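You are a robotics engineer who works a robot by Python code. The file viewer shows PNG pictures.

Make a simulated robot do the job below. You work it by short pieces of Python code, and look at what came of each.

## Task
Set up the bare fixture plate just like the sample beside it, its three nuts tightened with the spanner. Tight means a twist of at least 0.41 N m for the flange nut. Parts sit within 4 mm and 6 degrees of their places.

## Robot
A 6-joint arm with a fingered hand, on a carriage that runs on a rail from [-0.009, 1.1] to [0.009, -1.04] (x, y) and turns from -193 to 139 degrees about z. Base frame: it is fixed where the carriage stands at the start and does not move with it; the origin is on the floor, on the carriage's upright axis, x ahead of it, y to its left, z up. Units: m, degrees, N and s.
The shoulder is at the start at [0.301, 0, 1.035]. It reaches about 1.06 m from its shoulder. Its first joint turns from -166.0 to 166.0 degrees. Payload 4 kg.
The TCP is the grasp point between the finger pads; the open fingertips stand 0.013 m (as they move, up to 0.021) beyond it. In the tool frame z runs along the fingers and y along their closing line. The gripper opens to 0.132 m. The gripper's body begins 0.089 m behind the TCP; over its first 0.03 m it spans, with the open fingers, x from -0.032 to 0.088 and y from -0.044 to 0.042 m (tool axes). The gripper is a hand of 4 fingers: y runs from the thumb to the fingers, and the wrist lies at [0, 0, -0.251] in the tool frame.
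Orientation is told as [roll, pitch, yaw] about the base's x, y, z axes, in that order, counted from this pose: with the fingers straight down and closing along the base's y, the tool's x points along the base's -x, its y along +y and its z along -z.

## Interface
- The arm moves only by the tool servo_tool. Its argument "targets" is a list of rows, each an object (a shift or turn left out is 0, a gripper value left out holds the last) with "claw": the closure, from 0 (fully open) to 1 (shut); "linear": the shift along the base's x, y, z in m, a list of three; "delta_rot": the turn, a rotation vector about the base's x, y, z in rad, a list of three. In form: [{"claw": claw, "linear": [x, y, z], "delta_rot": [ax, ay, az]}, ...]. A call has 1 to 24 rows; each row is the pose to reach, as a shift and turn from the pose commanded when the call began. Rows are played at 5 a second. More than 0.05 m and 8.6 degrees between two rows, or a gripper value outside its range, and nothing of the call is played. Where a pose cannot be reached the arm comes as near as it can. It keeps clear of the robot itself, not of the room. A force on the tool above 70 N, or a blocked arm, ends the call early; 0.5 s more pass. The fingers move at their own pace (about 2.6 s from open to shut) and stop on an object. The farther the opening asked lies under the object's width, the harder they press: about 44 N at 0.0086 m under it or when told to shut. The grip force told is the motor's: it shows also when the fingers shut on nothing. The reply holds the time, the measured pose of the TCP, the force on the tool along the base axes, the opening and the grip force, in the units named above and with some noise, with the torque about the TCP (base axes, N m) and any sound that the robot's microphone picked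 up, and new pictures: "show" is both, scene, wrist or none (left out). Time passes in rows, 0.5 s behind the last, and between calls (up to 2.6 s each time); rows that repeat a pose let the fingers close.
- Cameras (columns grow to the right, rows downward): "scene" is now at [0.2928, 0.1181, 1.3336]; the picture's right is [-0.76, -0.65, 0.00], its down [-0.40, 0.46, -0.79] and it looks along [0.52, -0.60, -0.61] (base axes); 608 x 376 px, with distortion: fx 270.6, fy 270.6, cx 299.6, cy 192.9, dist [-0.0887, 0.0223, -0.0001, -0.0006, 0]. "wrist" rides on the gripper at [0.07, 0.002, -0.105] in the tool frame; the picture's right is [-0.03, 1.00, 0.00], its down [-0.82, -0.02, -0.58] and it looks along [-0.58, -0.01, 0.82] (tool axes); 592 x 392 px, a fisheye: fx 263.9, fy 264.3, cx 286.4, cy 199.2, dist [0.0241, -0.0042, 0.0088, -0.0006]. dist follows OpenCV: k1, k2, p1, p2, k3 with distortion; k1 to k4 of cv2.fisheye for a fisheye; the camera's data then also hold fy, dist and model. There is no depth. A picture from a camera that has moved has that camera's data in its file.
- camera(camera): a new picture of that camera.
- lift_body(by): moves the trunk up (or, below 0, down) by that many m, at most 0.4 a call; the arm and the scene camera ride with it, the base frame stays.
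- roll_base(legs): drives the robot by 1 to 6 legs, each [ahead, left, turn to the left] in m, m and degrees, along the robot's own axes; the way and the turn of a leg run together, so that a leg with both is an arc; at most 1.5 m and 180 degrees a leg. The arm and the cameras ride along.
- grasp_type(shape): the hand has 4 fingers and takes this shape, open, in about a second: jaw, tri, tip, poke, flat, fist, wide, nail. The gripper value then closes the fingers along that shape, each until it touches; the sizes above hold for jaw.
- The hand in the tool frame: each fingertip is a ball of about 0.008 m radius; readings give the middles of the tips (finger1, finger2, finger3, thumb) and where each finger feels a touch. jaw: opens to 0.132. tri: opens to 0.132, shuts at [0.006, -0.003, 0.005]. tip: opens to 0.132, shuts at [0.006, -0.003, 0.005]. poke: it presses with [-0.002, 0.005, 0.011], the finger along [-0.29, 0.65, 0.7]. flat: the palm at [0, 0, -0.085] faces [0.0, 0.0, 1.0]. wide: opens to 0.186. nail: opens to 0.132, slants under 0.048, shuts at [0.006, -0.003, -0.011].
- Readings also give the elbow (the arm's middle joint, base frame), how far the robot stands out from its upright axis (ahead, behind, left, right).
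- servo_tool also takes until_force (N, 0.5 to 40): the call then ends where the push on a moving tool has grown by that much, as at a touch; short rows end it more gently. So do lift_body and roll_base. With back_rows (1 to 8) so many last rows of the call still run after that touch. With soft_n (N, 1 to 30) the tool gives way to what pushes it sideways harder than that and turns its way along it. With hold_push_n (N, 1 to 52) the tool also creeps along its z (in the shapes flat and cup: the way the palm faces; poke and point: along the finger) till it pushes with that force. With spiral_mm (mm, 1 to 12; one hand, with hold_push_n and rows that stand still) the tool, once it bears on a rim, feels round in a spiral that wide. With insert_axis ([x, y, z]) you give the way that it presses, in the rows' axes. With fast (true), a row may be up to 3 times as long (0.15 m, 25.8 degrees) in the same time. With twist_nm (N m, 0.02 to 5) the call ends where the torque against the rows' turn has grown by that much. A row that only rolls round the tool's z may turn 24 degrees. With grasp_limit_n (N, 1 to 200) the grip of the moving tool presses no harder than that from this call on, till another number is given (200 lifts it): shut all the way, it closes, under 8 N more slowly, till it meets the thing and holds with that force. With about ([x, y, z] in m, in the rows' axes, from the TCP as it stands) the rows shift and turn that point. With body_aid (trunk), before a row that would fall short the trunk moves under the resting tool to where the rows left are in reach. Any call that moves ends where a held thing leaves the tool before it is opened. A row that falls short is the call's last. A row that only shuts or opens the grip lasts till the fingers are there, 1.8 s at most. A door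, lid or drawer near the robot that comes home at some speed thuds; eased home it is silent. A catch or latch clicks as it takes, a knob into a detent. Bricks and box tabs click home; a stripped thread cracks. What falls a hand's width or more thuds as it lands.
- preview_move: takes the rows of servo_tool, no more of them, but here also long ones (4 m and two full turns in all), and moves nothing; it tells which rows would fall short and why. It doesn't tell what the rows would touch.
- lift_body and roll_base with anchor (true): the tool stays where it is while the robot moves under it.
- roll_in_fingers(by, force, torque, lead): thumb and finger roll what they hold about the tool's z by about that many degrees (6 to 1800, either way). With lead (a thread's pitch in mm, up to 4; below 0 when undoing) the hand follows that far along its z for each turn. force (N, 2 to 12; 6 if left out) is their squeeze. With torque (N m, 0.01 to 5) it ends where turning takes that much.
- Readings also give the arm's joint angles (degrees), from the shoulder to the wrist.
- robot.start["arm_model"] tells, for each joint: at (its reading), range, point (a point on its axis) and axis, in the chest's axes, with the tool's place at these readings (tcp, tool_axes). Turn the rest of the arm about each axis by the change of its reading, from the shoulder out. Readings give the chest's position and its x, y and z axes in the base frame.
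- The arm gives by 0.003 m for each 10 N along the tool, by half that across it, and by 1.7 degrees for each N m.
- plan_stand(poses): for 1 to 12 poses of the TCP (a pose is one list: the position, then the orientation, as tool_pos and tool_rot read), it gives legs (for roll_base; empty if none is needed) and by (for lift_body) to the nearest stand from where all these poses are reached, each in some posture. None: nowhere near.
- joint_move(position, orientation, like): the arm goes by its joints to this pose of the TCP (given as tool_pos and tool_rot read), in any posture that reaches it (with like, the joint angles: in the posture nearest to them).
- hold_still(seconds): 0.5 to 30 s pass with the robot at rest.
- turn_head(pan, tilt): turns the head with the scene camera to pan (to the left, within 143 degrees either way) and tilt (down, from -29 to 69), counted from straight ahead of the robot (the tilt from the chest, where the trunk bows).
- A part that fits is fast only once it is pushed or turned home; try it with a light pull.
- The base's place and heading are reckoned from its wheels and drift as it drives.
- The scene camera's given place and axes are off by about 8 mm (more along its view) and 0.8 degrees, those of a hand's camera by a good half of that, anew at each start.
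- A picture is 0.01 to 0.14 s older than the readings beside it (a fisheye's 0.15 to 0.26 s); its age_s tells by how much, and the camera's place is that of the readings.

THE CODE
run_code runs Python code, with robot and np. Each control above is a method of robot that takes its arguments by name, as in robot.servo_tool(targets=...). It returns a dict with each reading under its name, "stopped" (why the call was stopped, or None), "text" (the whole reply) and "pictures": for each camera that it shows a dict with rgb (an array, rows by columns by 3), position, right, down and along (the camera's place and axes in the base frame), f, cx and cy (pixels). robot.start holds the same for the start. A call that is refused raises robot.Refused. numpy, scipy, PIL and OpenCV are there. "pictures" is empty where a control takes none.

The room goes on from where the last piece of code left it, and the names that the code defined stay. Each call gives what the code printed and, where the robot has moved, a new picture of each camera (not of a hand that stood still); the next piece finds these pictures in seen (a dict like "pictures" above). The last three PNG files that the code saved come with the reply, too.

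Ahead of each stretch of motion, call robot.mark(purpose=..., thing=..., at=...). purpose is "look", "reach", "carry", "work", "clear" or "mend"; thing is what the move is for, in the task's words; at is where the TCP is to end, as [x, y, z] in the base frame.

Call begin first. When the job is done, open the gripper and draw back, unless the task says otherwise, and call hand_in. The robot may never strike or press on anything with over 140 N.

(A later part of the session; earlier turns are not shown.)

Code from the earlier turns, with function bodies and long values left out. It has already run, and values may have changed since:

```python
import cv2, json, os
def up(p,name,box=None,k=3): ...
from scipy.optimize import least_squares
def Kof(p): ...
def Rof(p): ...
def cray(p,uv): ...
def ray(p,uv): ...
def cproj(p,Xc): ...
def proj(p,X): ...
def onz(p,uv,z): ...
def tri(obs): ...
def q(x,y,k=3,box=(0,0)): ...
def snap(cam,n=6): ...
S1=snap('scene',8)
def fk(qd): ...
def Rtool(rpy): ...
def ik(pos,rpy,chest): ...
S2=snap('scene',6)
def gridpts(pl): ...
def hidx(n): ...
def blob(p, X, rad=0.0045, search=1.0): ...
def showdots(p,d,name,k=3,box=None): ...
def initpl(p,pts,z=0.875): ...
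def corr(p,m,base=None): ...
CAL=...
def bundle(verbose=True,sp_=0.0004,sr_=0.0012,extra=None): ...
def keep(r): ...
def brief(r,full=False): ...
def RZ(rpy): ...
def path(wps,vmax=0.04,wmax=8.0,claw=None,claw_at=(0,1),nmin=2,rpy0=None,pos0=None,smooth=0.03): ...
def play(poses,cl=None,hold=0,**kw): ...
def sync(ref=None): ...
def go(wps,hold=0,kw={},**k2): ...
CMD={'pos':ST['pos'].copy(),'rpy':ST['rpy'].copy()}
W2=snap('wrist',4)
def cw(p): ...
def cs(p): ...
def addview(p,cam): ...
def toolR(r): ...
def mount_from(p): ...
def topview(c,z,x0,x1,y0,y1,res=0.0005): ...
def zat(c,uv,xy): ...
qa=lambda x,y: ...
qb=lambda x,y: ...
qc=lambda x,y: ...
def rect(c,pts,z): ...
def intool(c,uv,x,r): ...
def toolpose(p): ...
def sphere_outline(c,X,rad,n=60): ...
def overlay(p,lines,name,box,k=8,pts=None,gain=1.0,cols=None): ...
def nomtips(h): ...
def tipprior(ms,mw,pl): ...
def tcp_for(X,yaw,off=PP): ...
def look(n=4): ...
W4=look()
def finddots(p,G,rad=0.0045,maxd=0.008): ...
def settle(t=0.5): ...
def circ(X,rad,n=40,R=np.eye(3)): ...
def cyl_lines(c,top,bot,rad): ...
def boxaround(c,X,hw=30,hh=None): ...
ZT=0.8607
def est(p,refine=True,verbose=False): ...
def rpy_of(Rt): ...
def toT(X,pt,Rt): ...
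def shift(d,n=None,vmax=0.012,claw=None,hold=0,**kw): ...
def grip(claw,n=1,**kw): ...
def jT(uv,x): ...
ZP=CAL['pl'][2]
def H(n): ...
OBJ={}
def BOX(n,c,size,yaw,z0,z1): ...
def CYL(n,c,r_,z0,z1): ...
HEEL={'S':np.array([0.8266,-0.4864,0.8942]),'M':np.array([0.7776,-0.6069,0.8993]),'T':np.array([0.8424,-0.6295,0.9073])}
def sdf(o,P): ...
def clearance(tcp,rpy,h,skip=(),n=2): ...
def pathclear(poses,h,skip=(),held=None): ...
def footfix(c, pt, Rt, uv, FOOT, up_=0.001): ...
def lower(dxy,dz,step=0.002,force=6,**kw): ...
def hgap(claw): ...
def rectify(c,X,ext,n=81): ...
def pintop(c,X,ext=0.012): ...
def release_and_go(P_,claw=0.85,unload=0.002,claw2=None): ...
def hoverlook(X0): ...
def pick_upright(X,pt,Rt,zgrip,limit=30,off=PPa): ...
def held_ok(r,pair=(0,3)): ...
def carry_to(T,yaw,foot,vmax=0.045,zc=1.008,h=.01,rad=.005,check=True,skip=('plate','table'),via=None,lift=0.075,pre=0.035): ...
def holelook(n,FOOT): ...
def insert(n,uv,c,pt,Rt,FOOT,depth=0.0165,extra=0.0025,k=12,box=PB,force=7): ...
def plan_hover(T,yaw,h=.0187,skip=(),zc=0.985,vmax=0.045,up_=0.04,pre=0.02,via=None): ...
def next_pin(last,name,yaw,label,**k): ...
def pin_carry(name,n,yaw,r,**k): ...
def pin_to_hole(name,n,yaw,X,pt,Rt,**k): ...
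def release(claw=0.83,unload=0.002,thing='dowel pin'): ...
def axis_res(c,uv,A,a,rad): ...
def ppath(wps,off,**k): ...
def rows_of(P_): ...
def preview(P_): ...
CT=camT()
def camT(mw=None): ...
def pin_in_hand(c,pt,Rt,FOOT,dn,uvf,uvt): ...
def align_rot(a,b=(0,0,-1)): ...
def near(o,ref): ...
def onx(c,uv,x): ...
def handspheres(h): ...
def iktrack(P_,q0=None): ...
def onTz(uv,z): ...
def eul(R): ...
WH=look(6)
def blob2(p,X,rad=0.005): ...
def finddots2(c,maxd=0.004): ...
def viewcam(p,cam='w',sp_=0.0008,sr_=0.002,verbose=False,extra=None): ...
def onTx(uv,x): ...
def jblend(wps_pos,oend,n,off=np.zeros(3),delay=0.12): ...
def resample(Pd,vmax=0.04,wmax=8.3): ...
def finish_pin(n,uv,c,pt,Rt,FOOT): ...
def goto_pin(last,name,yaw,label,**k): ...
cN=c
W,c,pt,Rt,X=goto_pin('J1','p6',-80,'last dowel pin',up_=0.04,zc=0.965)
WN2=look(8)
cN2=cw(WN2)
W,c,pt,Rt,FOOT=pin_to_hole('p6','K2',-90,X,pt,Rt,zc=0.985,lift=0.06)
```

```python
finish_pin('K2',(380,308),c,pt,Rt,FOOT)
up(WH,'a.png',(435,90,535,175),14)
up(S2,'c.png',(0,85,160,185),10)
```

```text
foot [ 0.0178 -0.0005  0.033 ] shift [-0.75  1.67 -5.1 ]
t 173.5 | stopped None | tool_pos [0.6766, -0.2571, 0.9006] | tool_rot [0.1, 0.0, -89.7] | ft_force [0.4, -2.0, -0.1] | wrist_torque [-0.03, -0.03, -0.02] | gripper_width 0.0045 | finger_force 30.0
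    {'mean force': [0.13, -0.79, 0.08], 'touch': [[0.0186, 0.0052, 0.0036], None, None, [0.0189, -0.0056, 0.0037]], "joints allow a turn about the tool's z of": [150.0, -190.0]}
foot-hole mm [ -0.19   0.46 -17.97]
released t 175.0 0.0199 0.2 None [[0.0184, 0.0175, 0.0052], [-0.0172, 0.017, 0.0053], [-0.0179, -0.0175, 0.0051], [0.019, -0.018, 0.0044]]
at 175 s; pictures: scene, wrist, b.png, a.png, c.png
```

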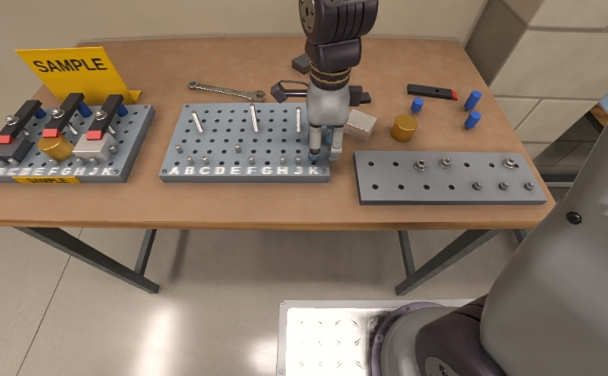

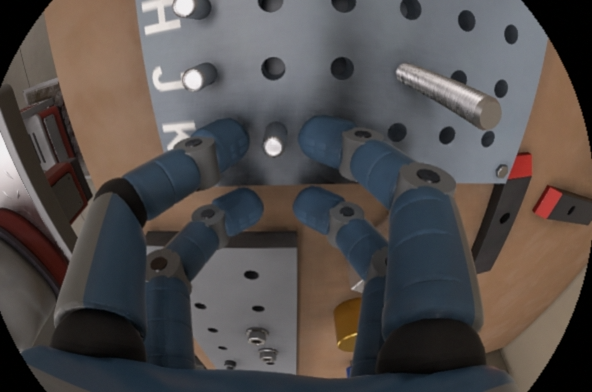

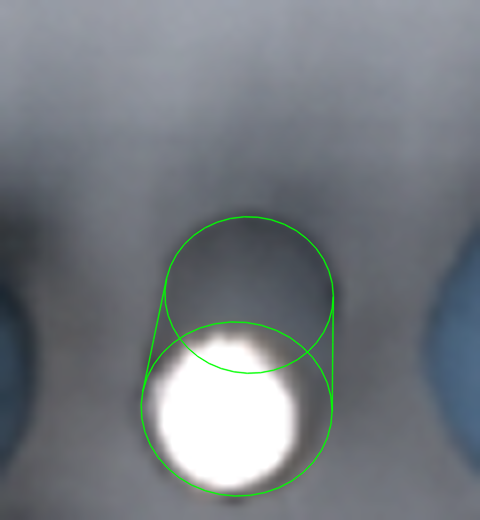

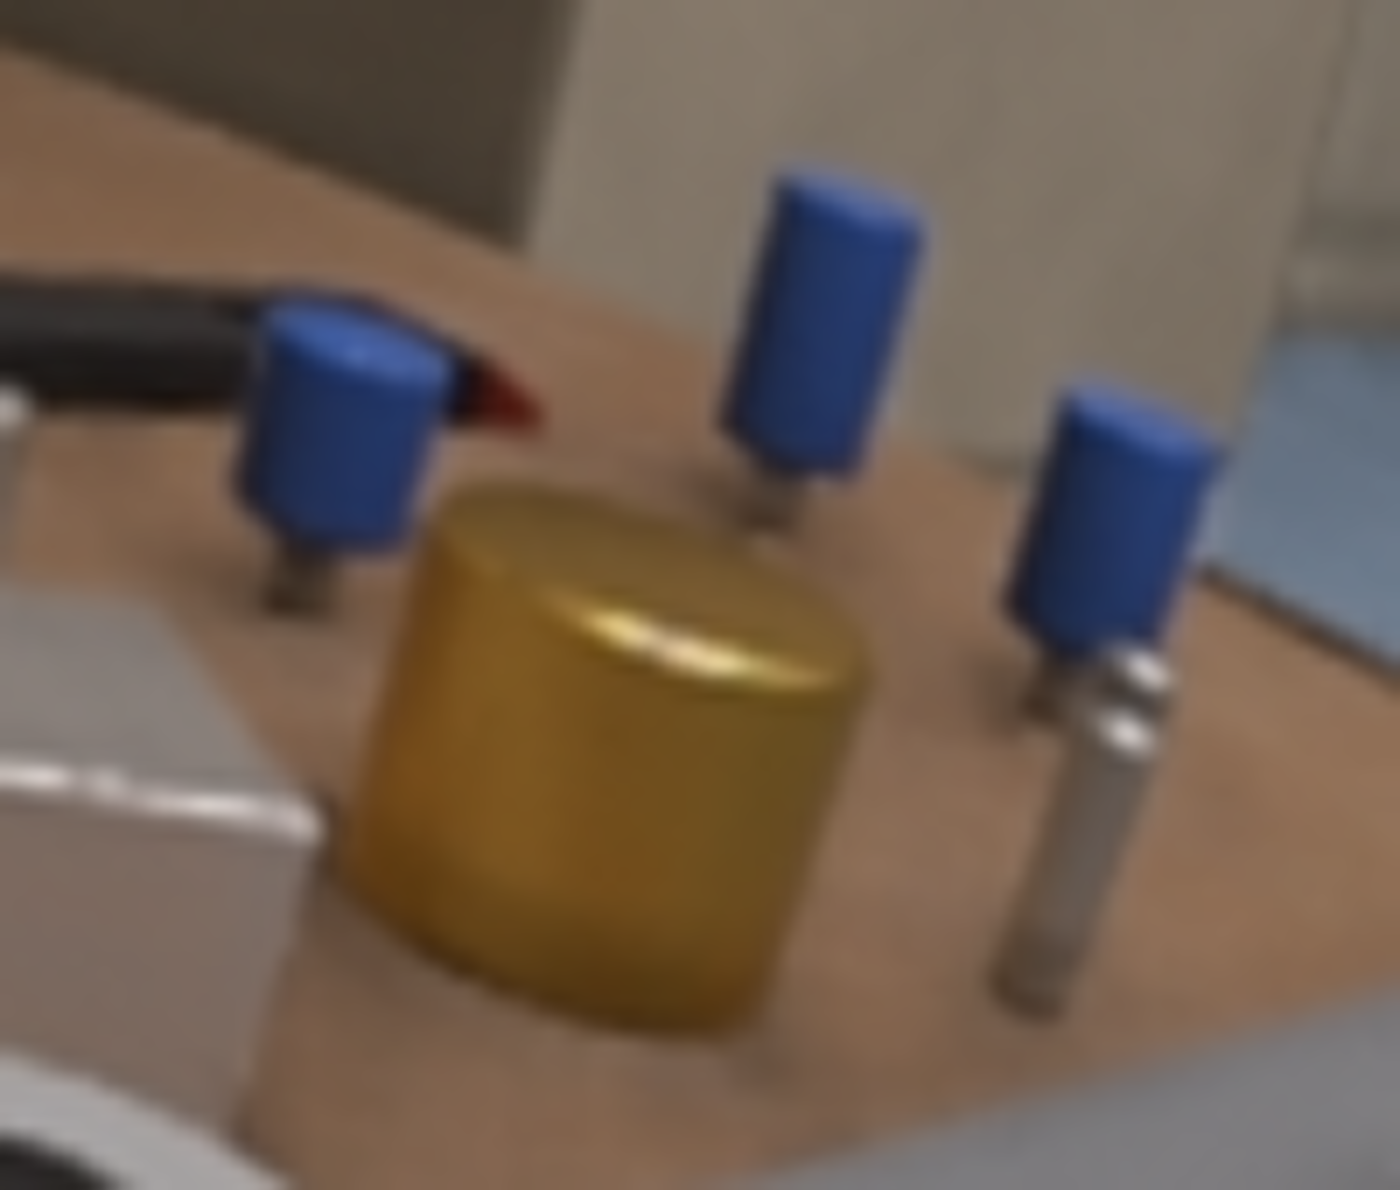

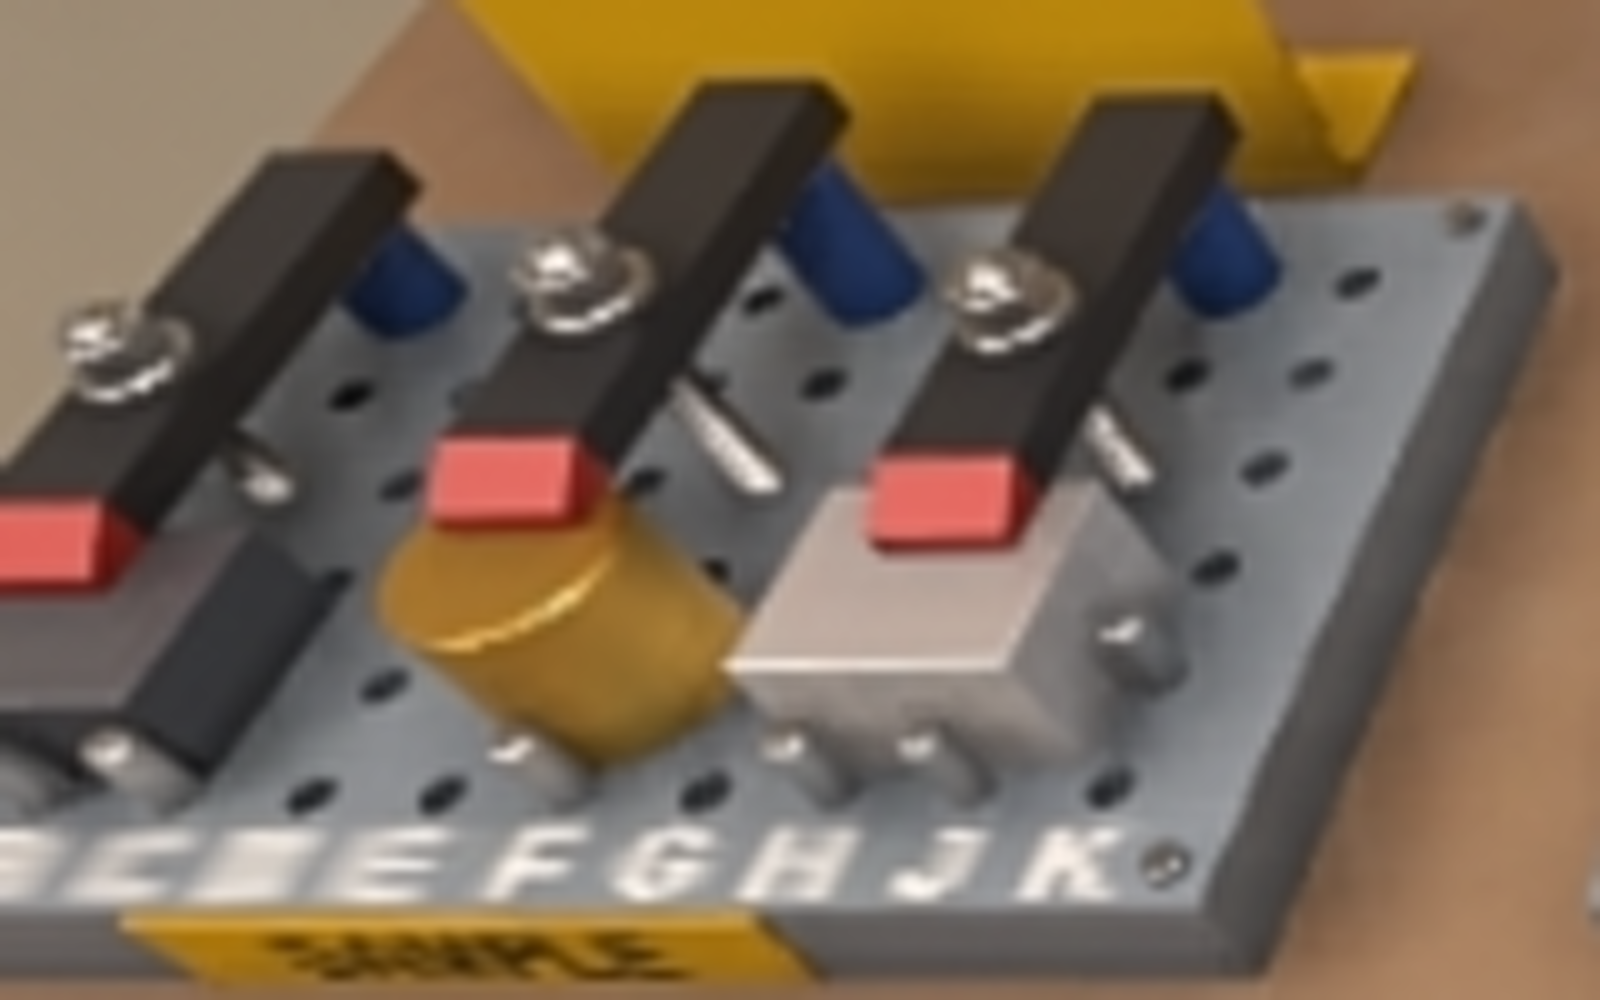

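```python
def edge_pts(score,level,box,k=4):
    sub=cv2.resize(score[box[1]:box[3],box[0]:box[2]].astype(np.float32),None,fx=k,fy=k,interpolation=cv2.INTER_CUBIC)
    cs__,_=cv2.findContours((sub>level).astype(np.uint8),cv2.RETR_EXTERNAL,cv2.CHAIN_APPROX_NONE)
    return [(c_[:,0,:]+.5)/k-.5+np.array(box[:2]) for c_ in cs__ if len(c_)>20]
def hull_dist(P2,pts):
    h=cv2.convexHull(P2.astype(np.float32))[:,0,:].astype(float); e=np.roll(h,-1,0)-h; n=np.c_[e[:,1],-e[:,0]]/np.linalg.norm(e,axis=1)[:,None]
    if ((h.mean(0)-h[0])@n[0])>0: n=-n
    return ((pts[:,None,:]-h[None])*n[None]).sum(2).max(1)
def bluescore(p):
    f=p['rgb'].astype(np.float32); return (f[...,2]-0.5*f[...,1]-0.9*f[...,0]-0.25*(f[...,1]-f[...,0]).clip(0)*2)/(f.sum(2)+30)
def heel_edges(c,X,z0):
    P2=proj(c,np.vstack([circ(X,.012),circ([X[0],X[1],z0],.012)])); lo=np.floor(P2.min(0)-7).astype(int); hi=np.ceil(P2.max(0)+7).astype(int)
    f=c['rgb'].astype(np.float32); sc=(f[...,2]-f[...,1])
    box=(max(lo[0],0),max(lo[1],0),hi[0],hi[1]); sub=sc[box[1]:box[3],box[0]:box[2]]
    cc=edge_pts(sc,(np.percentile(sub,80)*.8+np.percentile(sub,15))/2,box); return max(cc,key=len)[::4]
def fit_heel(cams,X0):
    E=[heel_edges(c,X0,ZT+.012) for c in cams]
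    def f(x):
        P3=np.vstack([circ([x[0],x[1],x[2]],x[4],48),circ([x[0],x[1],x[3]],x[4],48)]); return np.concatenate([hull_dist(proj(c,P3),e) for c,e in zip(cams,E)])
    o=least_squares(f,[X0[0],X0[1],X0[2],ZT+.012,.012],x_scale=.001,diff_step=1e-4,loss='soft_l1',f_scale=.3); return o.x,o.fun.std()
c4,_=viewcam(W4); cH,_=viewcam(WH); c2,_=viewcam(S2,'s')
for n,cams in [('S',[cH,cN,cN2,c4,c2]),('M',[cH,cN,cN2,c4,c2]),('T',[cH,c4,c2,cw(W2)])]:
    x,e=fit_heel(cams,HEEL[n]); print(n,x[:2],'top',x[2]-ZT,'under',x[3]-ZT,'r',x[4],e); HEEL[n]=x[:3]
def box_lines(c,cen,size,yaw,z0,z1):
    a=np.radians(yaw); R=np.array([[np.cos(a),-np.sin(a)],[np.sin(a),np.cos(a)]]); K=np.array([[-1,-1],[1,-1],[1,1],[-1,1],[-1,-1]])*np.array(size)/2@R.T+np.array(cen[:2])
    L=[]
    for z in(z0,z1): L.append(proj(c,np.vstack([np.linspace(np.r_[K[i],z],np.r_[K[i+1],z],8) for i in range(4)])))
    for k_ in K[:4]: L.append(proj(c,np.linspace(np.r_[k_,z0],np.r_[k_,z1],4)))
    return L
def samplecam(S,pre):
    c=corr(S,CAL['ms'],CAL['b'] if pre else None); GS=gridpts([CAL['sp'][0],CAL['sp'][1],ZP,CAL['sp'][2],CAL['pl'][4]]); d=finddots(c,GS,rad=.0048,maxd=.006); idx=list(d); uv=np.array([d[i][0] for i in idx])
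    o=least_squares(lambda e: np.r_[((proj(corr(c,e),GS[idx])-uv)/0.12).ravel(),e/np.r_[[.001]*3,[.003]*3]],np.zeros(6),x_scale=.001,loss='soft_l1'); return corr(c,o.x),GS
cS1,GS=samplecam(S1,1); cS2,_=samplecam(S2,0); HS=lambda n: GS[hidx(n)]
z1=lambda x,y:q(x,y,9,(150,75)); z2=lambda x,y:q(x,y,10,(0,85))
for n,a,b,ref in [('alu FL',z1(1124,680),z2(722,665),'J1'),('alu FR',z1(1414,680),z2(1008,665),'J1'),('alu BL',z1(1136,506),z2(830,490),'J1'),('alu BR',z1(1414,506),z2(1090,484),'J1'),('dark FR',z1(470,702),z2(120,712),'B1'),('dark BR',z1(520,532),z2(252,528),'B1'),
   ('J tail R',z1(1363,148),z2(1214,95),'J4'),('J tail L',z1(1243,148),z2(1095,97),'J4'),('J bevel R',z1(1366,479),z2(1018,456),'J4'),('J bevel L',z1(1228,479),z2(877,456),'J4'),('J nose R',z1(1366,554),z2(1009,540),'J4'),
   ('F tail R',z1(984,120),z2(822,80),'F4'),('F tail L',z1(861,120),z2(703,82),'F4'),('F bevel R',z1(940,453),z2(578,437),'F4'),('F bevel L',z1(802,453),z2(440,437),'F4'),('B tail R',z1(508,183),z2(387,152),'B4'),('B tail L',z1(390,183),z2(271,154),'B4'),('B bevel R',z1(408,512),z2(104,502),'B4'),('brass top',z1(868,575),z2(498,575),'F2')]:
    X,e=tri([(cS1,a),(cS2,b)]); print(n,ref,np.round((X-HS(ref))*1000,1),e[0])
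L=[]
for n,h in(('B6',.022),('F6',.038),('J6',.03)): L+=cyl_lines(cS2,HS(n)+[0,0,h],HS(n),.012)
overlay(S2,L,'a.png',(0,85,160,185),10)
```

```text
S [ 0.8276 -0.4888] top 0.0368076923881091 under 0.012457902142638755 r 0.011528284104610034 2.85360845424054
M [ 0.7769 -0.6045] top 0.04570308812488966 under 0.01170509804502018 r 0.01171812290403049 3.9305296038682975
T [ 0.8406 -0.6274] top 0.05336954551311657 under 0.011188378616440064 r 0.012202760946400399 2.182509045763931
alu FL J1 [ 5.7 35.3 31.5] [-0.  -0.4]
alu FR J1 [  6.7 -24.7  30.5] [ 0.  -0.1]
alu BL J1 [54.6 35.8 31.4] [0.  0.2]
alu BR J1 [ 52.6 -24.8  34.1] [-0.   0.2]
dark FR B1 [  5.3 -35.4  23.2] [0.  0.6]
dark BR B1 [ 54.  -36.8  24.9] [0.  0.3]
J tail R J4 [ 73.2 -13.5  43.5] [-0.  0.]
J tail L J4 [73.5 15.3 43.3] [-0.  -0.1]
J bevel R J4 [-37.8 -15.   42.3] [-0.   0.1]
J bevel L J4 [-39.   14.4  43.6] [-0.  -0.1]
J nose R J4 [-53.3 -15.2  35. ] [-0.   0.3]
F tail R F4 [ 73.8 -13.5  50.8] [0.  0.2]
F tail L F4 [74.4 16.1 50.6] [0.  0.1]
F bevel R F4 [-38.7 -15.1  50.9] [0. 0.]
F bevel L F4 [-39.7  13.9  52.1] [-0.  -0.1]
B tail R B4 [ 72.2 -15.   35.8] [0. 0.]
B tail L B4 [72.5 14.6 35.8] [0.  0.1]
B bevel R B4 [-39.9 -16.4  36. ] [0. 0.]
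brass top F2 [-3.4 -0.5 38.6] [0.  0.5]
at 175 s; pictures: a.png
```

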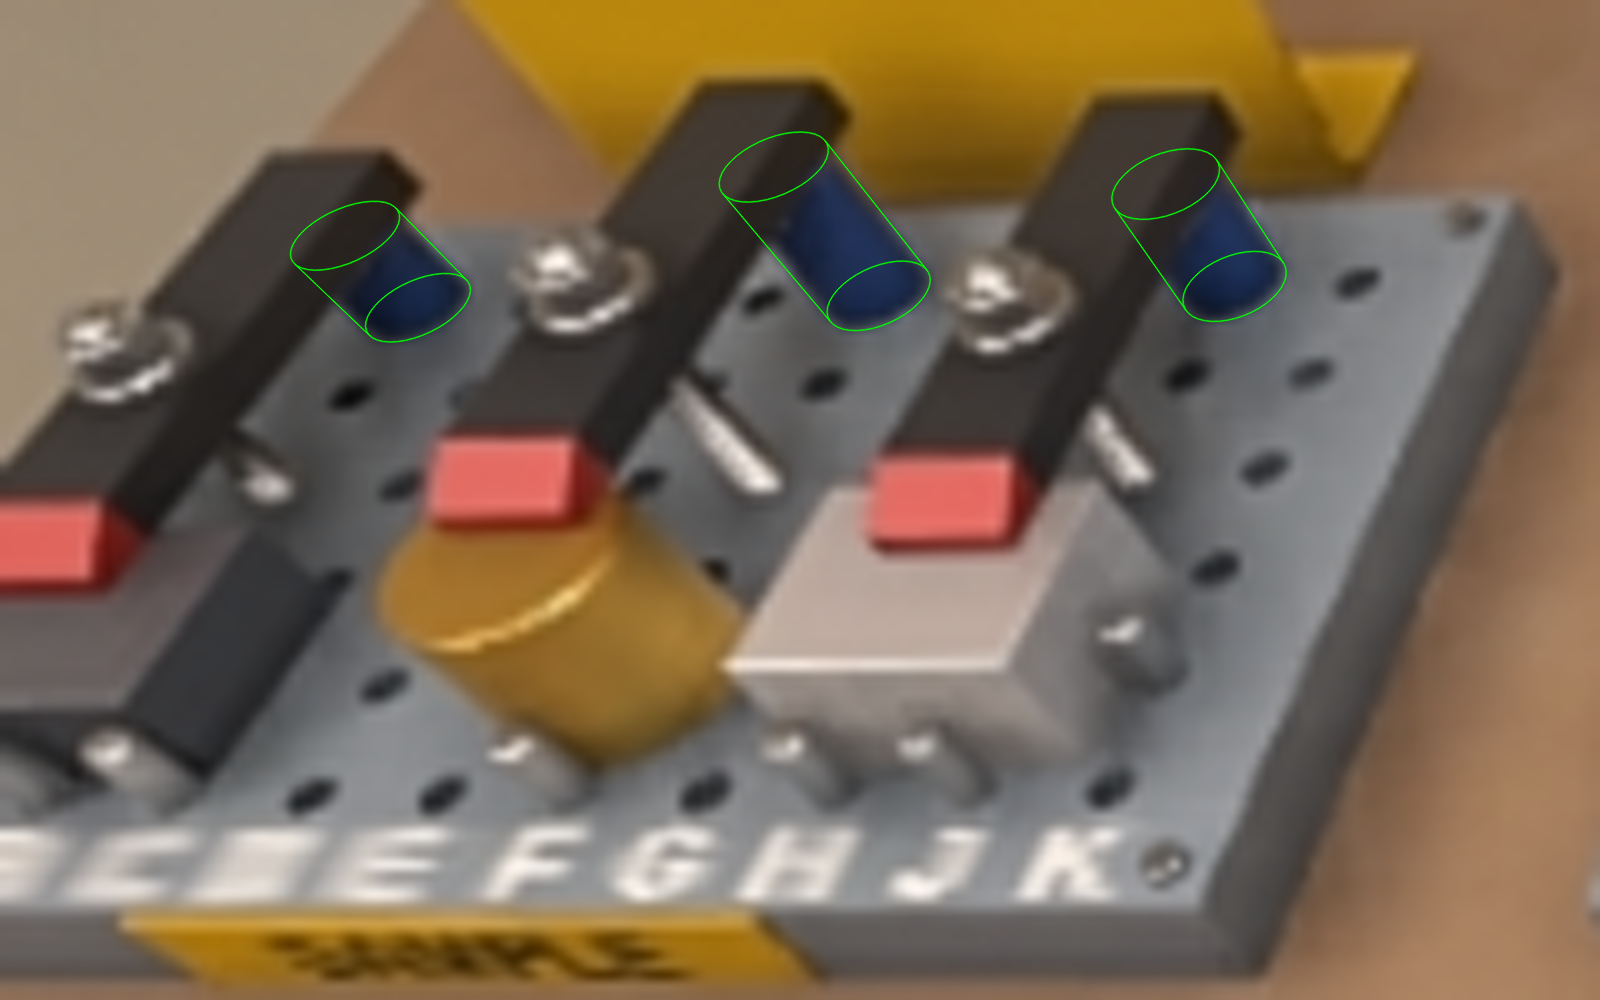

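```python
for n,X in HEEL.items(): CYL('heel'+n,X,.012,ZT,X[2])
HB={'S':.024,'M':.032,'T':.040}; STEM=0.013; HR=0.0118
def heelscore(c):
    f=c['rgb'].astype(np.float32); return (f[...,2]-f[...,1])/(f.sum(2)+20)
def heel_find(c,X0,hb):
    X=np.array(X0,float); zt=ZT+STEM+hb; zb=ZT+STEM; sc=heelscore(c)
    P2=proj(c,np.vstack([circ([*X[:2],zt],HR),circ([*X[:2],zb],HR)])); lo=np.floor(P2.min(0)-14).astype(int); hi=np.ceil(P2.max(0)+14).astype(int); box=(max(lo[0],0),max(lo[1],0),hi[0],hi[1])
    E=max(edge_pts(sc,0.2,box),key=len)[::3]
    f=lambda x: hull_dist(proj(c,np.vstack([circ([x[0],x[1],zt],x[2],48),circ([x[0],x[1],zb],x[2],48)])),E)
    o=least_squares(f,[X[0],X[1],HR],x_scale=.001,diff_step=1e-4,loss='soft_l1',f_scale=.3)
    print('heel',o.x,'res',np.round(np.abs(o.fun).mean(),2),'moved',np.round((o.x[:2]-X[:2])*1000,1))
    overlay(c,cyl_lines(c,[*o.x[:2],zt],[*o.x[:2],zb],o.x[2]),'a.png',box,9,gain=1.4)
    return np.r_[o.x[:2],zt]
def goto_heel(n,yaw,skip=(),**k):
    X=HEEL[n]; T=tcp_for(np.r_[X[:2],ZT+STEM+HB[n]+0.017],yaw)
    P_=plan_hover(T,yaw,h=.026,skip=skip,**k)
    robot.mark(purpose='reach',thing={'T':'tall','M':'middle','S':'short'}[n]+' heel post',at=list(T-[0,0,.026]))
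    r=play(P_,[None]*4+[0.73]*(len(P_)-4)); r=settle(); brief(r)
    W=look(); c,pt,Rt=est(W,refine=False); return W,c,pt,Rt,heel_find(c,X,HB[n])
for n in 'TMS': print(n,{y:clearance(tcp_for(np.r_[HEEL[n][:2],ZT+STEM+HB[n]-.009],y),y,.026,('heel'+n,'table'),1)[0] for y in(15,0,-15,-30,-45,-60,-90)})
for hn,n in(('F6','T'),('J6','M'),('B6','S')): print(hn,{y:clearance(tcp_for(H(hn)+[0,0,HB[n]-.009],y),y,.026,('plate','table'),1)[0] for y in(15,0,-15,-30,-45,-60,-90)})
W,c,pt,Rt,X=goto_heel('T',-20,skip=('pinK2',),zc=0.98,up_=0.045)
```

```text
T {15: (24.2, 'strapC'), 0: (22.5, 'strapC'), -15: (22.5, 'strapC'), -30: (22.7, 'strapC'), -45: (25.9, 'strapC'), -60: (24.9, 'strapC'), -90: (15.7, 'heelM')}
M {15: (-2.7, 'heelT'), 0: (6.4, 'heelT'), -15: (16.0, 'heelT'), -30: (12.2, 'heelT'), -45: (3.5, 'heelT'), -60: (-6.4, 'heelT'), -90: (3.7, 'heelT')}
S {15: (19.5, 'strapC'), 0: (22.8, 'strapC'), -15: (25.8, 'strapC'), -30: (20.0, 'strapC'), -45: (18.7, 'strapC'), -60: (20.0, 'strapC'), -90: (23.1, 'brass')}
F6 {15: (42.4, 'spanner'), 0: (47.3, 'spanner'), -15: (42.7, 'spanner'), -30: (36.3, 'studF4'), -45: (25.2, 'studF4'), -60: (13.1, 'studF4'), -90: (-2.9, 'studF4')}
J6 {15: (37.8, 'strapB'), 0: (32.3, 'strapB'), -15: (30.8, 'strapB'), -30: (33.9, 'strapB'), -45: (25.3, 'studJ4'), -60: (13.2, 'studJ4'), -90: (-2.8, 'studJ4')}
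B6 {15: (44.6, 'studB4'), 0: (50.1, 'studB4'), -15: (43.6, 'studB4'), -30: (36.1, 'studB4'), -45: (25.1, 'studB4'), -60: (13.0, 'studB4'), -90: (-3.0, 'studB4')}
rows 14 [(12.2, 'heelT'), (13.6, 'pinJ1'), (14.1, 'pinJ1')] q4 90.0 128.7 q7 -92.8 21.1
t 178.7 | stopped None | tool_pos [0.8571, -0.634, 0.9354] | tool_rot [-0.2, -0.1, -20.1] | ft_force [-0.4, -0.5, -0.7] | wrist_torque [-0.01, -0.01, 0.0] | gripper_width 0.0365 | finger_force 0.1
    {'mean force': [0.15, -0.12, -0.06]}
heel [ 0.8445 -0.6283  0.0106] res 2.59 moved [ 3.9 -0.8]
at 179 s; pictures: scene, wrist, a.png
```

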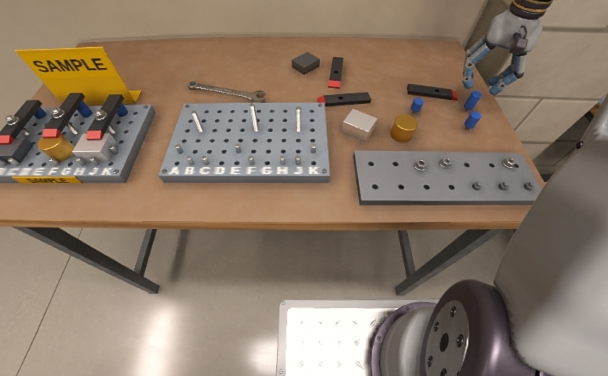

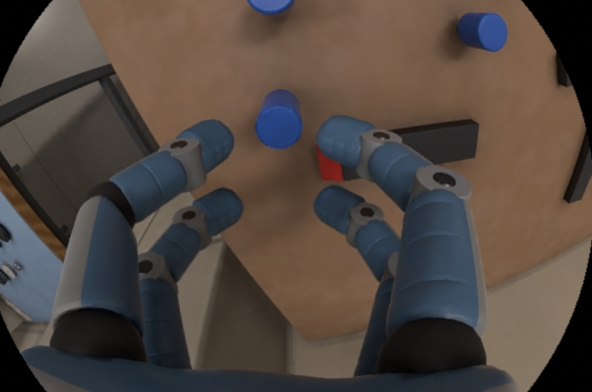

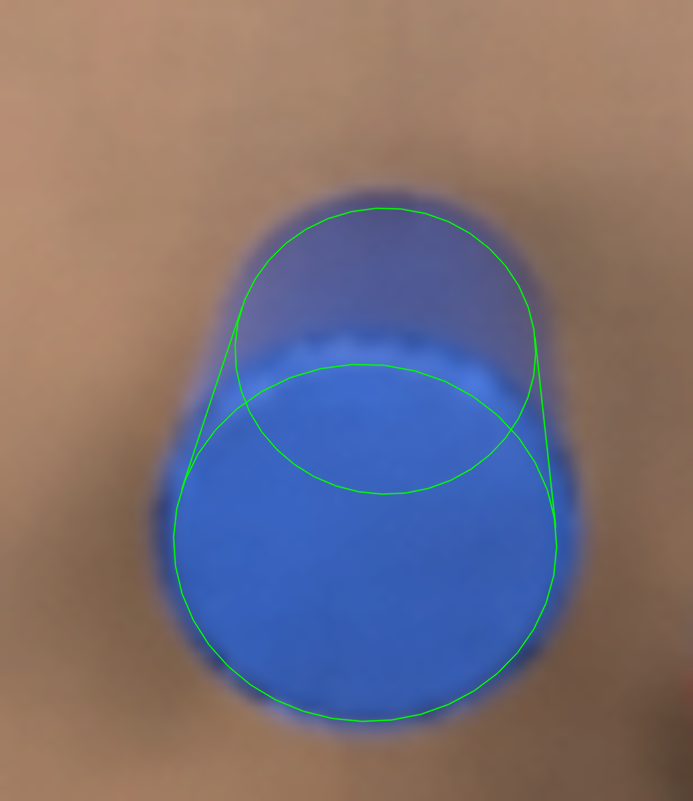

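```python
from scipy.ndimage import map_coordinates, gaussian_filter
def fingermask(p,tips=None):
    r=p['r']; tp=np.array(r['fingertips']); m=np.zeros(p['rgb'].shape[:2],np.uint8)
    for t in tp:
        S=handspheres(abs(t[1]))[:96]; S=S[(np.sign(S[:,0])==np.sign(t[0]))&(np.sign(S[:,1])==np.sign(t[1]))]
        for s_ in S:
            if np.linalg.norm(s_[:3]-CT['position'])>s_[3]*1.5: cv2.fillConvexPoly(m,np.round(sphere_outline(CT,s_[:3],s_[3]+.0012,24)).astype(np.int32),1)
    m[345:]=1
    return m>0
def edge_search(img,pts,nrm,rng,mask=None,minmag=3.0):
    t=np.arange(-rng,rng+.01,.25); X=pts[:,None,:]+t[None,:,None]*nrm[:,None,:]
    prof=np.stack([map_coordinates(img[...,k],[X[...,1],X[...,0]],order=3,mode='nearest',prefilter=False) for k in range(img.shape[2])],-1)
    g=np.linalg.norm(prof[:,2:]-prof[:,:-2],axis=2)*2; tt=t[1:-1]; gw=g*np.exp(-.5*(tt/(rng*.9))**2)
    k=gw.argmax(1); i=np.arange(len(pts)); kk=np.clip(k,1,g.shape[1]-2); a,b,c_=g[i,kk-1],g[i,kk],g[i,kk+1]
    off=tt[kk]+0.25*np.clip(0.5*(a-c_)/np.minimum(a-2*b+c_,-1e-6),-1,1)
    ok=(b>minmag)&(k==kk); Q=pts+off[:,None]*nrm
    ok&=(Q[:,0]>2)&(Q[:,1]>2)&(Q[:,0]<img.shape[1]-3)&(Q[:,1]<img.shape[0]-3)
    if mask is not None: ok&=~mask[np.clip(Q[:,1].round().astype(int),0,mask.shape[0]-1),np.clip(Q[:,0].round().astype(int),0,mask.shape[1]-1)]
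    return Q,ok
def edge_fit(views,model,x0,sig,rngs=(6,3,2,1.5),verbose=True,minmag=3.0):
    """views: [(cam,mask)]; model(x,cam)->list of 3D polylines; sig: prior sd per parameter"""
    x0=np.array(x0,float); x=x0.copy(); sig=np.array(sig,float)
    def pn(x,c):
        P=[];N=[]
        for L in model(x,c):
            u=proj(c,L); d=np.gradient(u,axis=0); d/=np.linalg.norm(d,axis=1)[:,None]+1e-9; P.append(u); N.append(np.c_[-d[:,1],d[:,0]])
        return np.vstack(P),np.vstack(N)
    imgs=[c['rgb'].astype(np.float32) for c,m in views]
    for rng in rngs:
        obs=[]
        for (c,m),im in zip(views,imgs):
            P,N=pn(x,c); Q,ok=edge_search(im,P,N,rng,m,minmag); obs.append((Q,N,ok))
        def f(y):
            xx=x0+y*sig; return np.concatenate([(((pn(xx,c)[0]-Q)*N).sum(1)[ok])/0.4 for (c,m),(Q,N,ok) in zip(views,obs)]+[y])
        o=least_squares(f,(x-x0)/sig,loss='cauchy',f_scale=1.0 if rng<3.5 else 4.0,diff_step=None,x_scale=1.0); x=x0+o.x*sig
    res=o.fun[:-len(x)]*.4
    if verbose: print('edge fit n',len(res),'med res %.2f'%np.median(np.abs(res)))
    return x
def cyl_sil(c,top,bot,rad,n=16):
    top=np.array(top,float); bot=np.array(bot,float); a=(top-bot)/np.linalg.norm(top-bot)
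    v=c['position']-bot; v=v-a*(v@a); Lv=np.linalg.norm(v); v/=Lv; w=np.cross(a,v); ph=np.arccos(min(rad/Lv,.99))
    def arc(C,a0,a1,m): t=np.linspace(a0,a1,m); return C+rad*(np.outer(np.cos(t),v)+np.outer(np.sin(t),w))
    L=[arc(top,ph,2*np.pi-ph,2*n),arc(bot,-ph,ph,2*n)]
    for sg in(1,-1): o=rad*(np.cos(ph)*v+sg*np.sin(ph)*w); L.append(np.linspace(top+o,bot+o,n//2+2)[1:-1])
    return L
def show_model(c,L,name,pad=12,k=None,gain=1.4,extra=[]):
    U=[proj(c,l) for l in L]+extra; A=np.vstack(U); H_,W_=c['rgb'].shape[:2]; lo=np.clip(np.floor(A.min(0)-pad),0,None).astype(int); hi=np.minimum(np.ceil(A.max(0)+pad),[W_,H_]).astype(int)
    k=k or int(max(2,min(14,900/max(hi-lo)))); return overlay(c,U,name,(lo[0],lo[1],hi[0],hi[1]),k,gain=gain)
def heel_find(c,X0,hb,W=None):
    zt=ZT+STEM+hb-.0008; zb=ZT+STEM+.0005
    model=lambda x,c: cyl_sil(c,[x[0],x[1],zt],[x[0],x[1],zb+x[3]],x[2])
    x=edge_fit([(c,fingermask(W))],model,[X0[0],X0[1],.012,0],[.005,.005,.0005,.002],rngs=(9,6,3,2,1.5))
    print('heel',x,'moved',np.round((x[:2]-X0[:2])*1000,1)); show_model(c,model(x,c),'a.png'); return np.r_[x[:2],zt]
X=heel_find(c,X,HB['T'],W)
```

```text
edge fit n 80 med res 0.09
heel [ 0.8442 -0.6281  0.0117  0.0007] moved [-0.3  0.2]
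at 179 s; pictures: a.png
```

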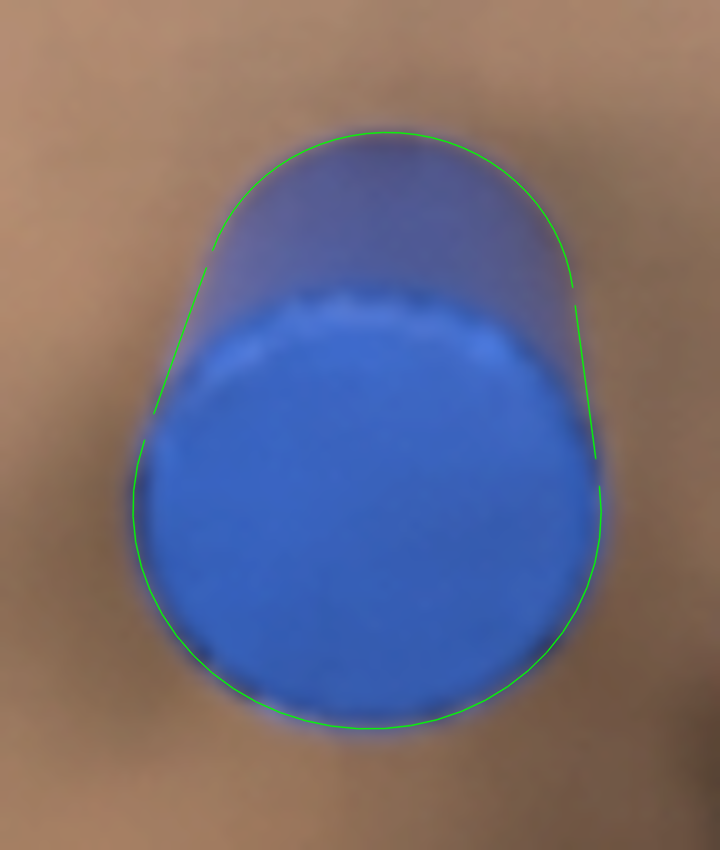

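```python
def heel_pick(n,X,pt,Rt,below=0.010):
    zg=ZT+STEM+HB[n]-below
    r=pick_upright(X,pt,Rt,zg,limit=25,off=np.array([0.018,0.0003,0.005]))
    for i in range(2):
        if not held_ok(r) or r['finger_force']<20: r=settle()
    assert held_ok(r); OBJ.pop('heel'+n,None)
    ty=(r['touch'][0][1]+r['touch'][3][1])/2; print(r['touch'],r['gripper_width'],r['finger_force'])
    return np.array([0.018,ty*.8,0.005+zg-ZT])
def heel_in_hand(W,n,FOOT):
    hb=HB[n]; zt=FOOT[2]-STEM-hb+.0008; zb=FOOT[2]-STEM-.0012
    c=dict(CT); c['rgb']=W['rgb']
    model=lambda x,c: cyl_sil(c,[x[0],x[1],zt],[x[2],x[3],zb],x[4])
    x=edge_fit([(c,fingermask(W))],model,[FOOT[0],FOOT[1],FOOT[0],FOOT[1],.0117],[.003,.003,.003,.003,.0002],rngs=(6,3,2,1.5),minmag=2.0)
    a=np.array([x[2]-x[0],x[3]-x[1],zb-zt]); a/=np.linalg.norm(a); F=np.array([x[2],x[3],zb])+a*(STEM+.0012)
    print('in hand',np.round(x*1000,2),'tilt',np.round(np.degrees(a[:2]),1),'foot',F); return F,a,model(x,c),c
def heel_carry(n,hn,yaw,FOOT,zc=1.0,**k):
    T=tcp_for(H(hn)+[0,0,.005],yaw,FOOT); robot.mark(purpose='carry',thing='heel post to hole '+hn,at=list(T))
    r=play(carry_to(T,yaw,FOOT,h=.018,rad=.012,zc=zc,**k)); r=settle(); brief(r)
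    W=look(); c,pt,Rt=est(W,verbose=True); F,a,L,ch=heel_in_hand(W,n,FOOT)
    print('foot-hole',np.round((pt+Rt@F-H(hn))*1000,2),'axis',Rt@a)
    show_model(ch,L,'a.png',extra=[proj(c,circ(H(hn),.005)),proj(ch,circ(F,.005))],gain=1.5)
    return W,c,pt,Rt,F,a
FOOT=heel_pick('T',X,pt,Rt)
W,c,pt,Rt,F,a=heel_carry('T','F6',-15,FOOT,zc=1.01,lift=0.05,pre=0.04)
```

```text
t 181.4 | stopped None | tool_pos [0.8586, -0.6335, 0.9097] | tool_rot [-0.2, -0.1, -20.1] | ft_force [0.5, 0.7, 0.6] | wrist_torque [0.03, 0.02, 0.04] | gripper_width 0.0169 | finger_force 0.0
    {'mean force': [0.09, 0.01, 0.13], "joints allow a turn about the tool's z of": [260.0, -80.0]}
[[0.018, 0.0125, 0.0043], None, None, [0.019, -0.0104, 0.0046]] 0.0131 25.0
rows 16 [(22.8, 'held-strapC'), (23.5, 'held-strapC'), (24.9, 'held-strapC')]
t 186.5 | stopped None | tool_pos [0.8147, -0.1259, 0.937] | tool_rot [0.0, 0.0, -15.0] | ft_force [-0.8, -0.5, -1.0] | wrist_torque [-0.01, -0.01, 0.01] | gripper_width 0.0125 | finger_force 24.9
    {'mean force': [-0.26, 0.22, -1.61], 'touch': [[0.0187, 0.0127, 0.0039], None, None, [0.0188, -0.01, 0.0038]]}
viewcam n 21 e [-0.67  0.22 -0.86  0.24 -1.02 -2.  ] rms 0.107
edge fit n 52 med res 0.11
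in hand [17.29  0.89 18.03  0.63 11.64] tilt [ 1.1 -0.4] foot [0.0183 0.0005 0.048 ]
foot-hole [ 0.47 -1.53  3.47] axis [-0.0214 -0.0042 -0.9998]
at 187 s; pictures: scene, wrist, a.png
```

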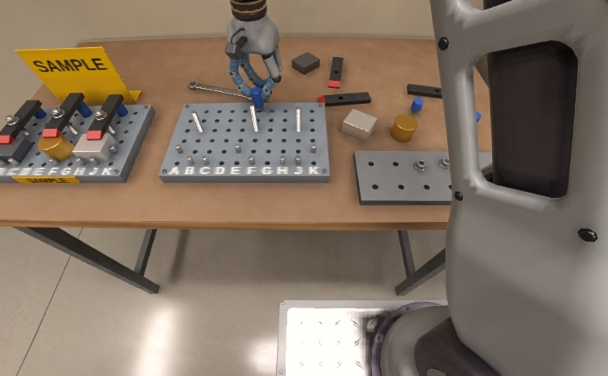

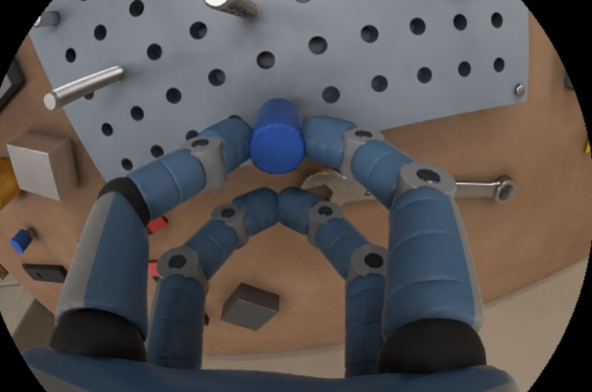

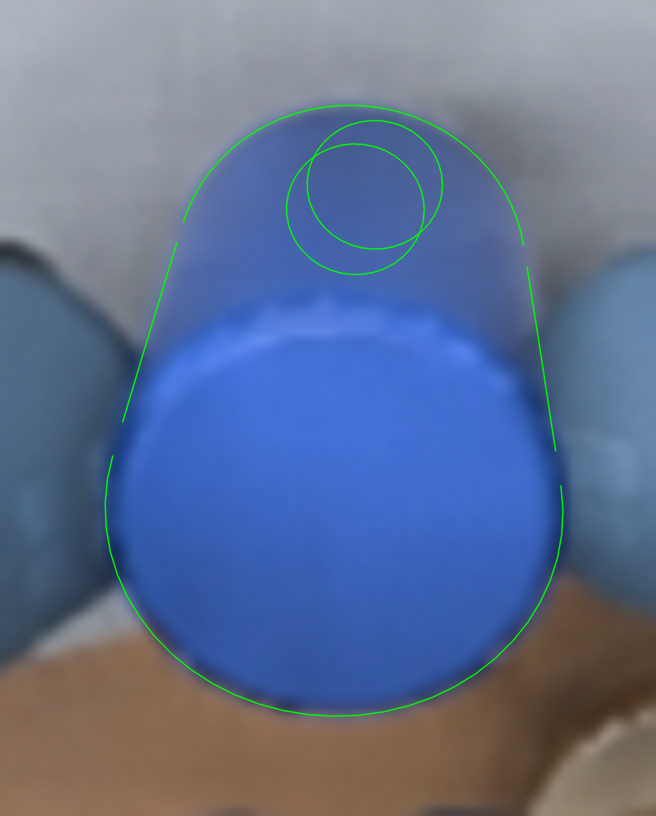

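```python
def heel_insert(hn,pt,Rt,F):
    dlt=H(hn)-(pt+Rt@F); base=np.r_[CMD['pos'],CMD['rpy']]; z1=dlt[2]
    zs=[min(0,z1+0.002),min(0,z1+0.0015),z1,z1-.0015,z1-.004,z1-.007,z1-.010,z1-.012,z1-.0135,z1-.015,z1-.015,z1-.015]
    r=play(np.array([base+[dlt[0],dlt[1],z,0,0,0] for z in zs]),None,0,until_force=7); brief(r)
    W=look(3); c,pt,Rt=est(W); e=pt+Rt@F-H(hn); print('foot-hole mm',np.round(e*1000,2))
    return r,e,W,c
r,e,W,c=heel_insert('F6',pt,Rt,F)
S=snap('scene',4); cs_,_=viewcam(S,'s')
show_model(c,cyl_sil(c,H('F6')+[0,0,.0392],H('F6')+[0,0,.0012],.0117),'a.png'); show_model(cs_,cyl_sil(cs_,H('F6')+[0,0,.0392],H('F6')+[0,0,.0012],.0117),'b.png',pad=20)
```

```text
t 189.1 | stopped None | tool_pos [0.8135, -0.1232, 0.9198] | tool_rot [0.0, 0.1, -15.0] | ft_force [-0.1, 0.2, 2.4] | wrist_torque [0.02, 0.04, 0.0] | gripper_width 0.0124 | finger_force 25.0
    {'mean force': [-1.14, -0.68, 2.13], 'touch': [[0.0176, 0.0129, 0.0053], None, None, [0.0194, -0.0118, 0.0038]], "joints allow a turn about the tool's z of": [220.0, -120.0]}
foot-hole mm [ -0.59   0.24 -12.74]
at 189 s; pictures: scene, wrist, a.png, b.png
```

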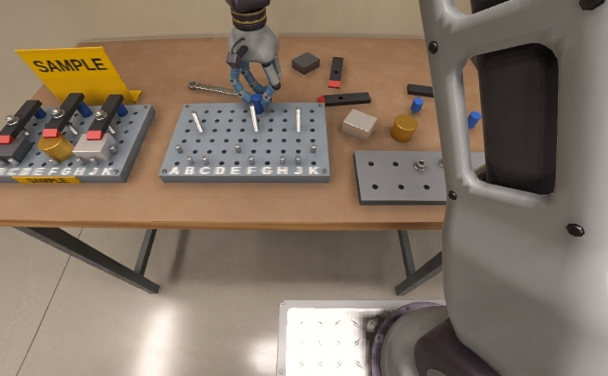

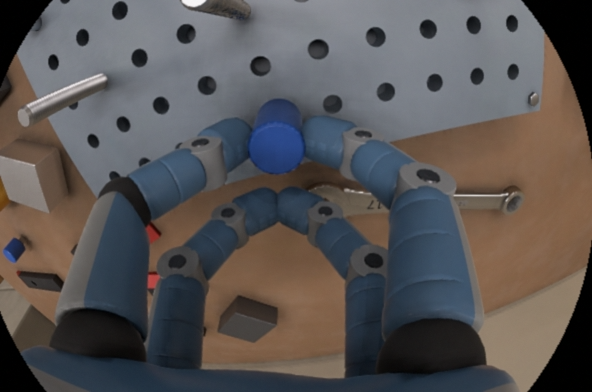

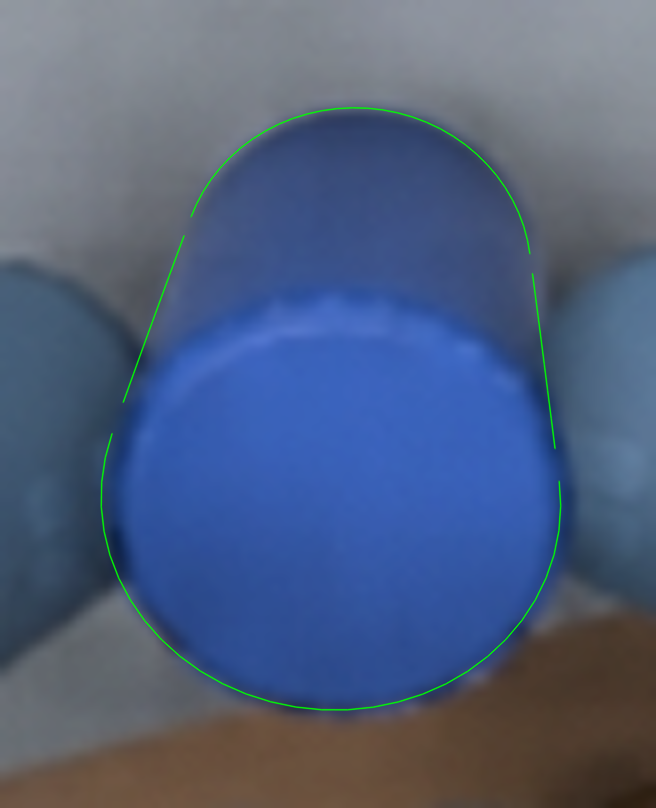

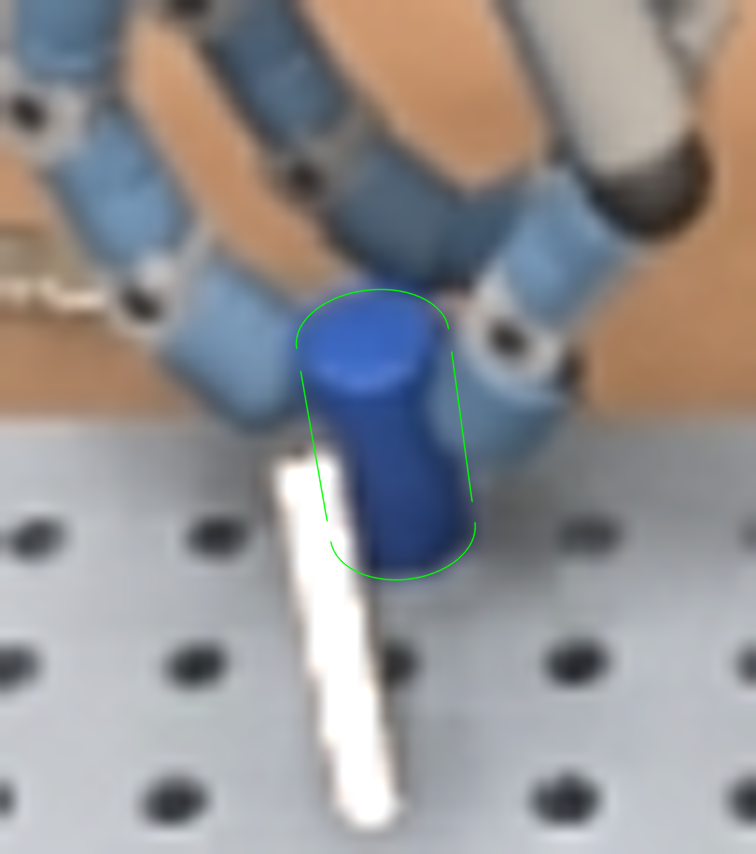

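```python
def goto_heel(n,yaw,skip=(),**k):
    X=HEEL[n]; T=tcp_for(np.r_[X[:2],ZT+STEM+HB[n]+0.017],yaw)
    P_=plan_hover(T,yaw,h=.026,skip=skip,**k)
    robot.mark(purpose='reach',thing={'T':'tall','M':'middle','S':'short'}[n]+' heel post',at=list(T-[0,0,.026]))
    r=play(P_); r=settle(); brief(r)
    W=look(); c,pt,Rt=est(W,refine=False); return W,c,pt,Rt,heel_find(c,X+[.003,0,0],HB[n],W)
r=release(claw=0.73,thing='heel post'); assert r.get('touch') is None
CYL('heelF6',H('F6'),.012,ZP,ZP+.04)
W,c,pt,Rt,X=goto_heel('M',-15,skip=('heelF6',),zc=0.98,up_=0.04)
```

```text
released t 190.9 0.0381 0.0 None [[0.018, 0.0276, 0.005], [-0.0182, 0.0251, 0.0042], [-0.018, -0.0253, 0.0041], [0.0184, -0.0257, 0.0051]]
rows 15 [(12.0, 'heelM'), (15.4, 'heelM'), (18.9, 'heelM')] q4 95.3 108.2 q7 -98.1 -46.5
t 194.9 | stopped None | tool_pos [0.7949, -0.6091, 0.928] | tool_rot [0.0, 0.0, -15.0] | ft_force [-0.5, 0.0, 0.4] | wrist_torque [0.01, -0.01, 0.0] | gripper_width 0.0373 | finger_force 0.1
    {'mean force': [-0.05, -0.41, -0.35]}
edge fit n 80 med res 0.10
heel [ 0.7781 -0.6064  0.0116  0.001 ] moved [-1.8 -1.9]
at 195 s; pictures: scene, wrist, a.png
```

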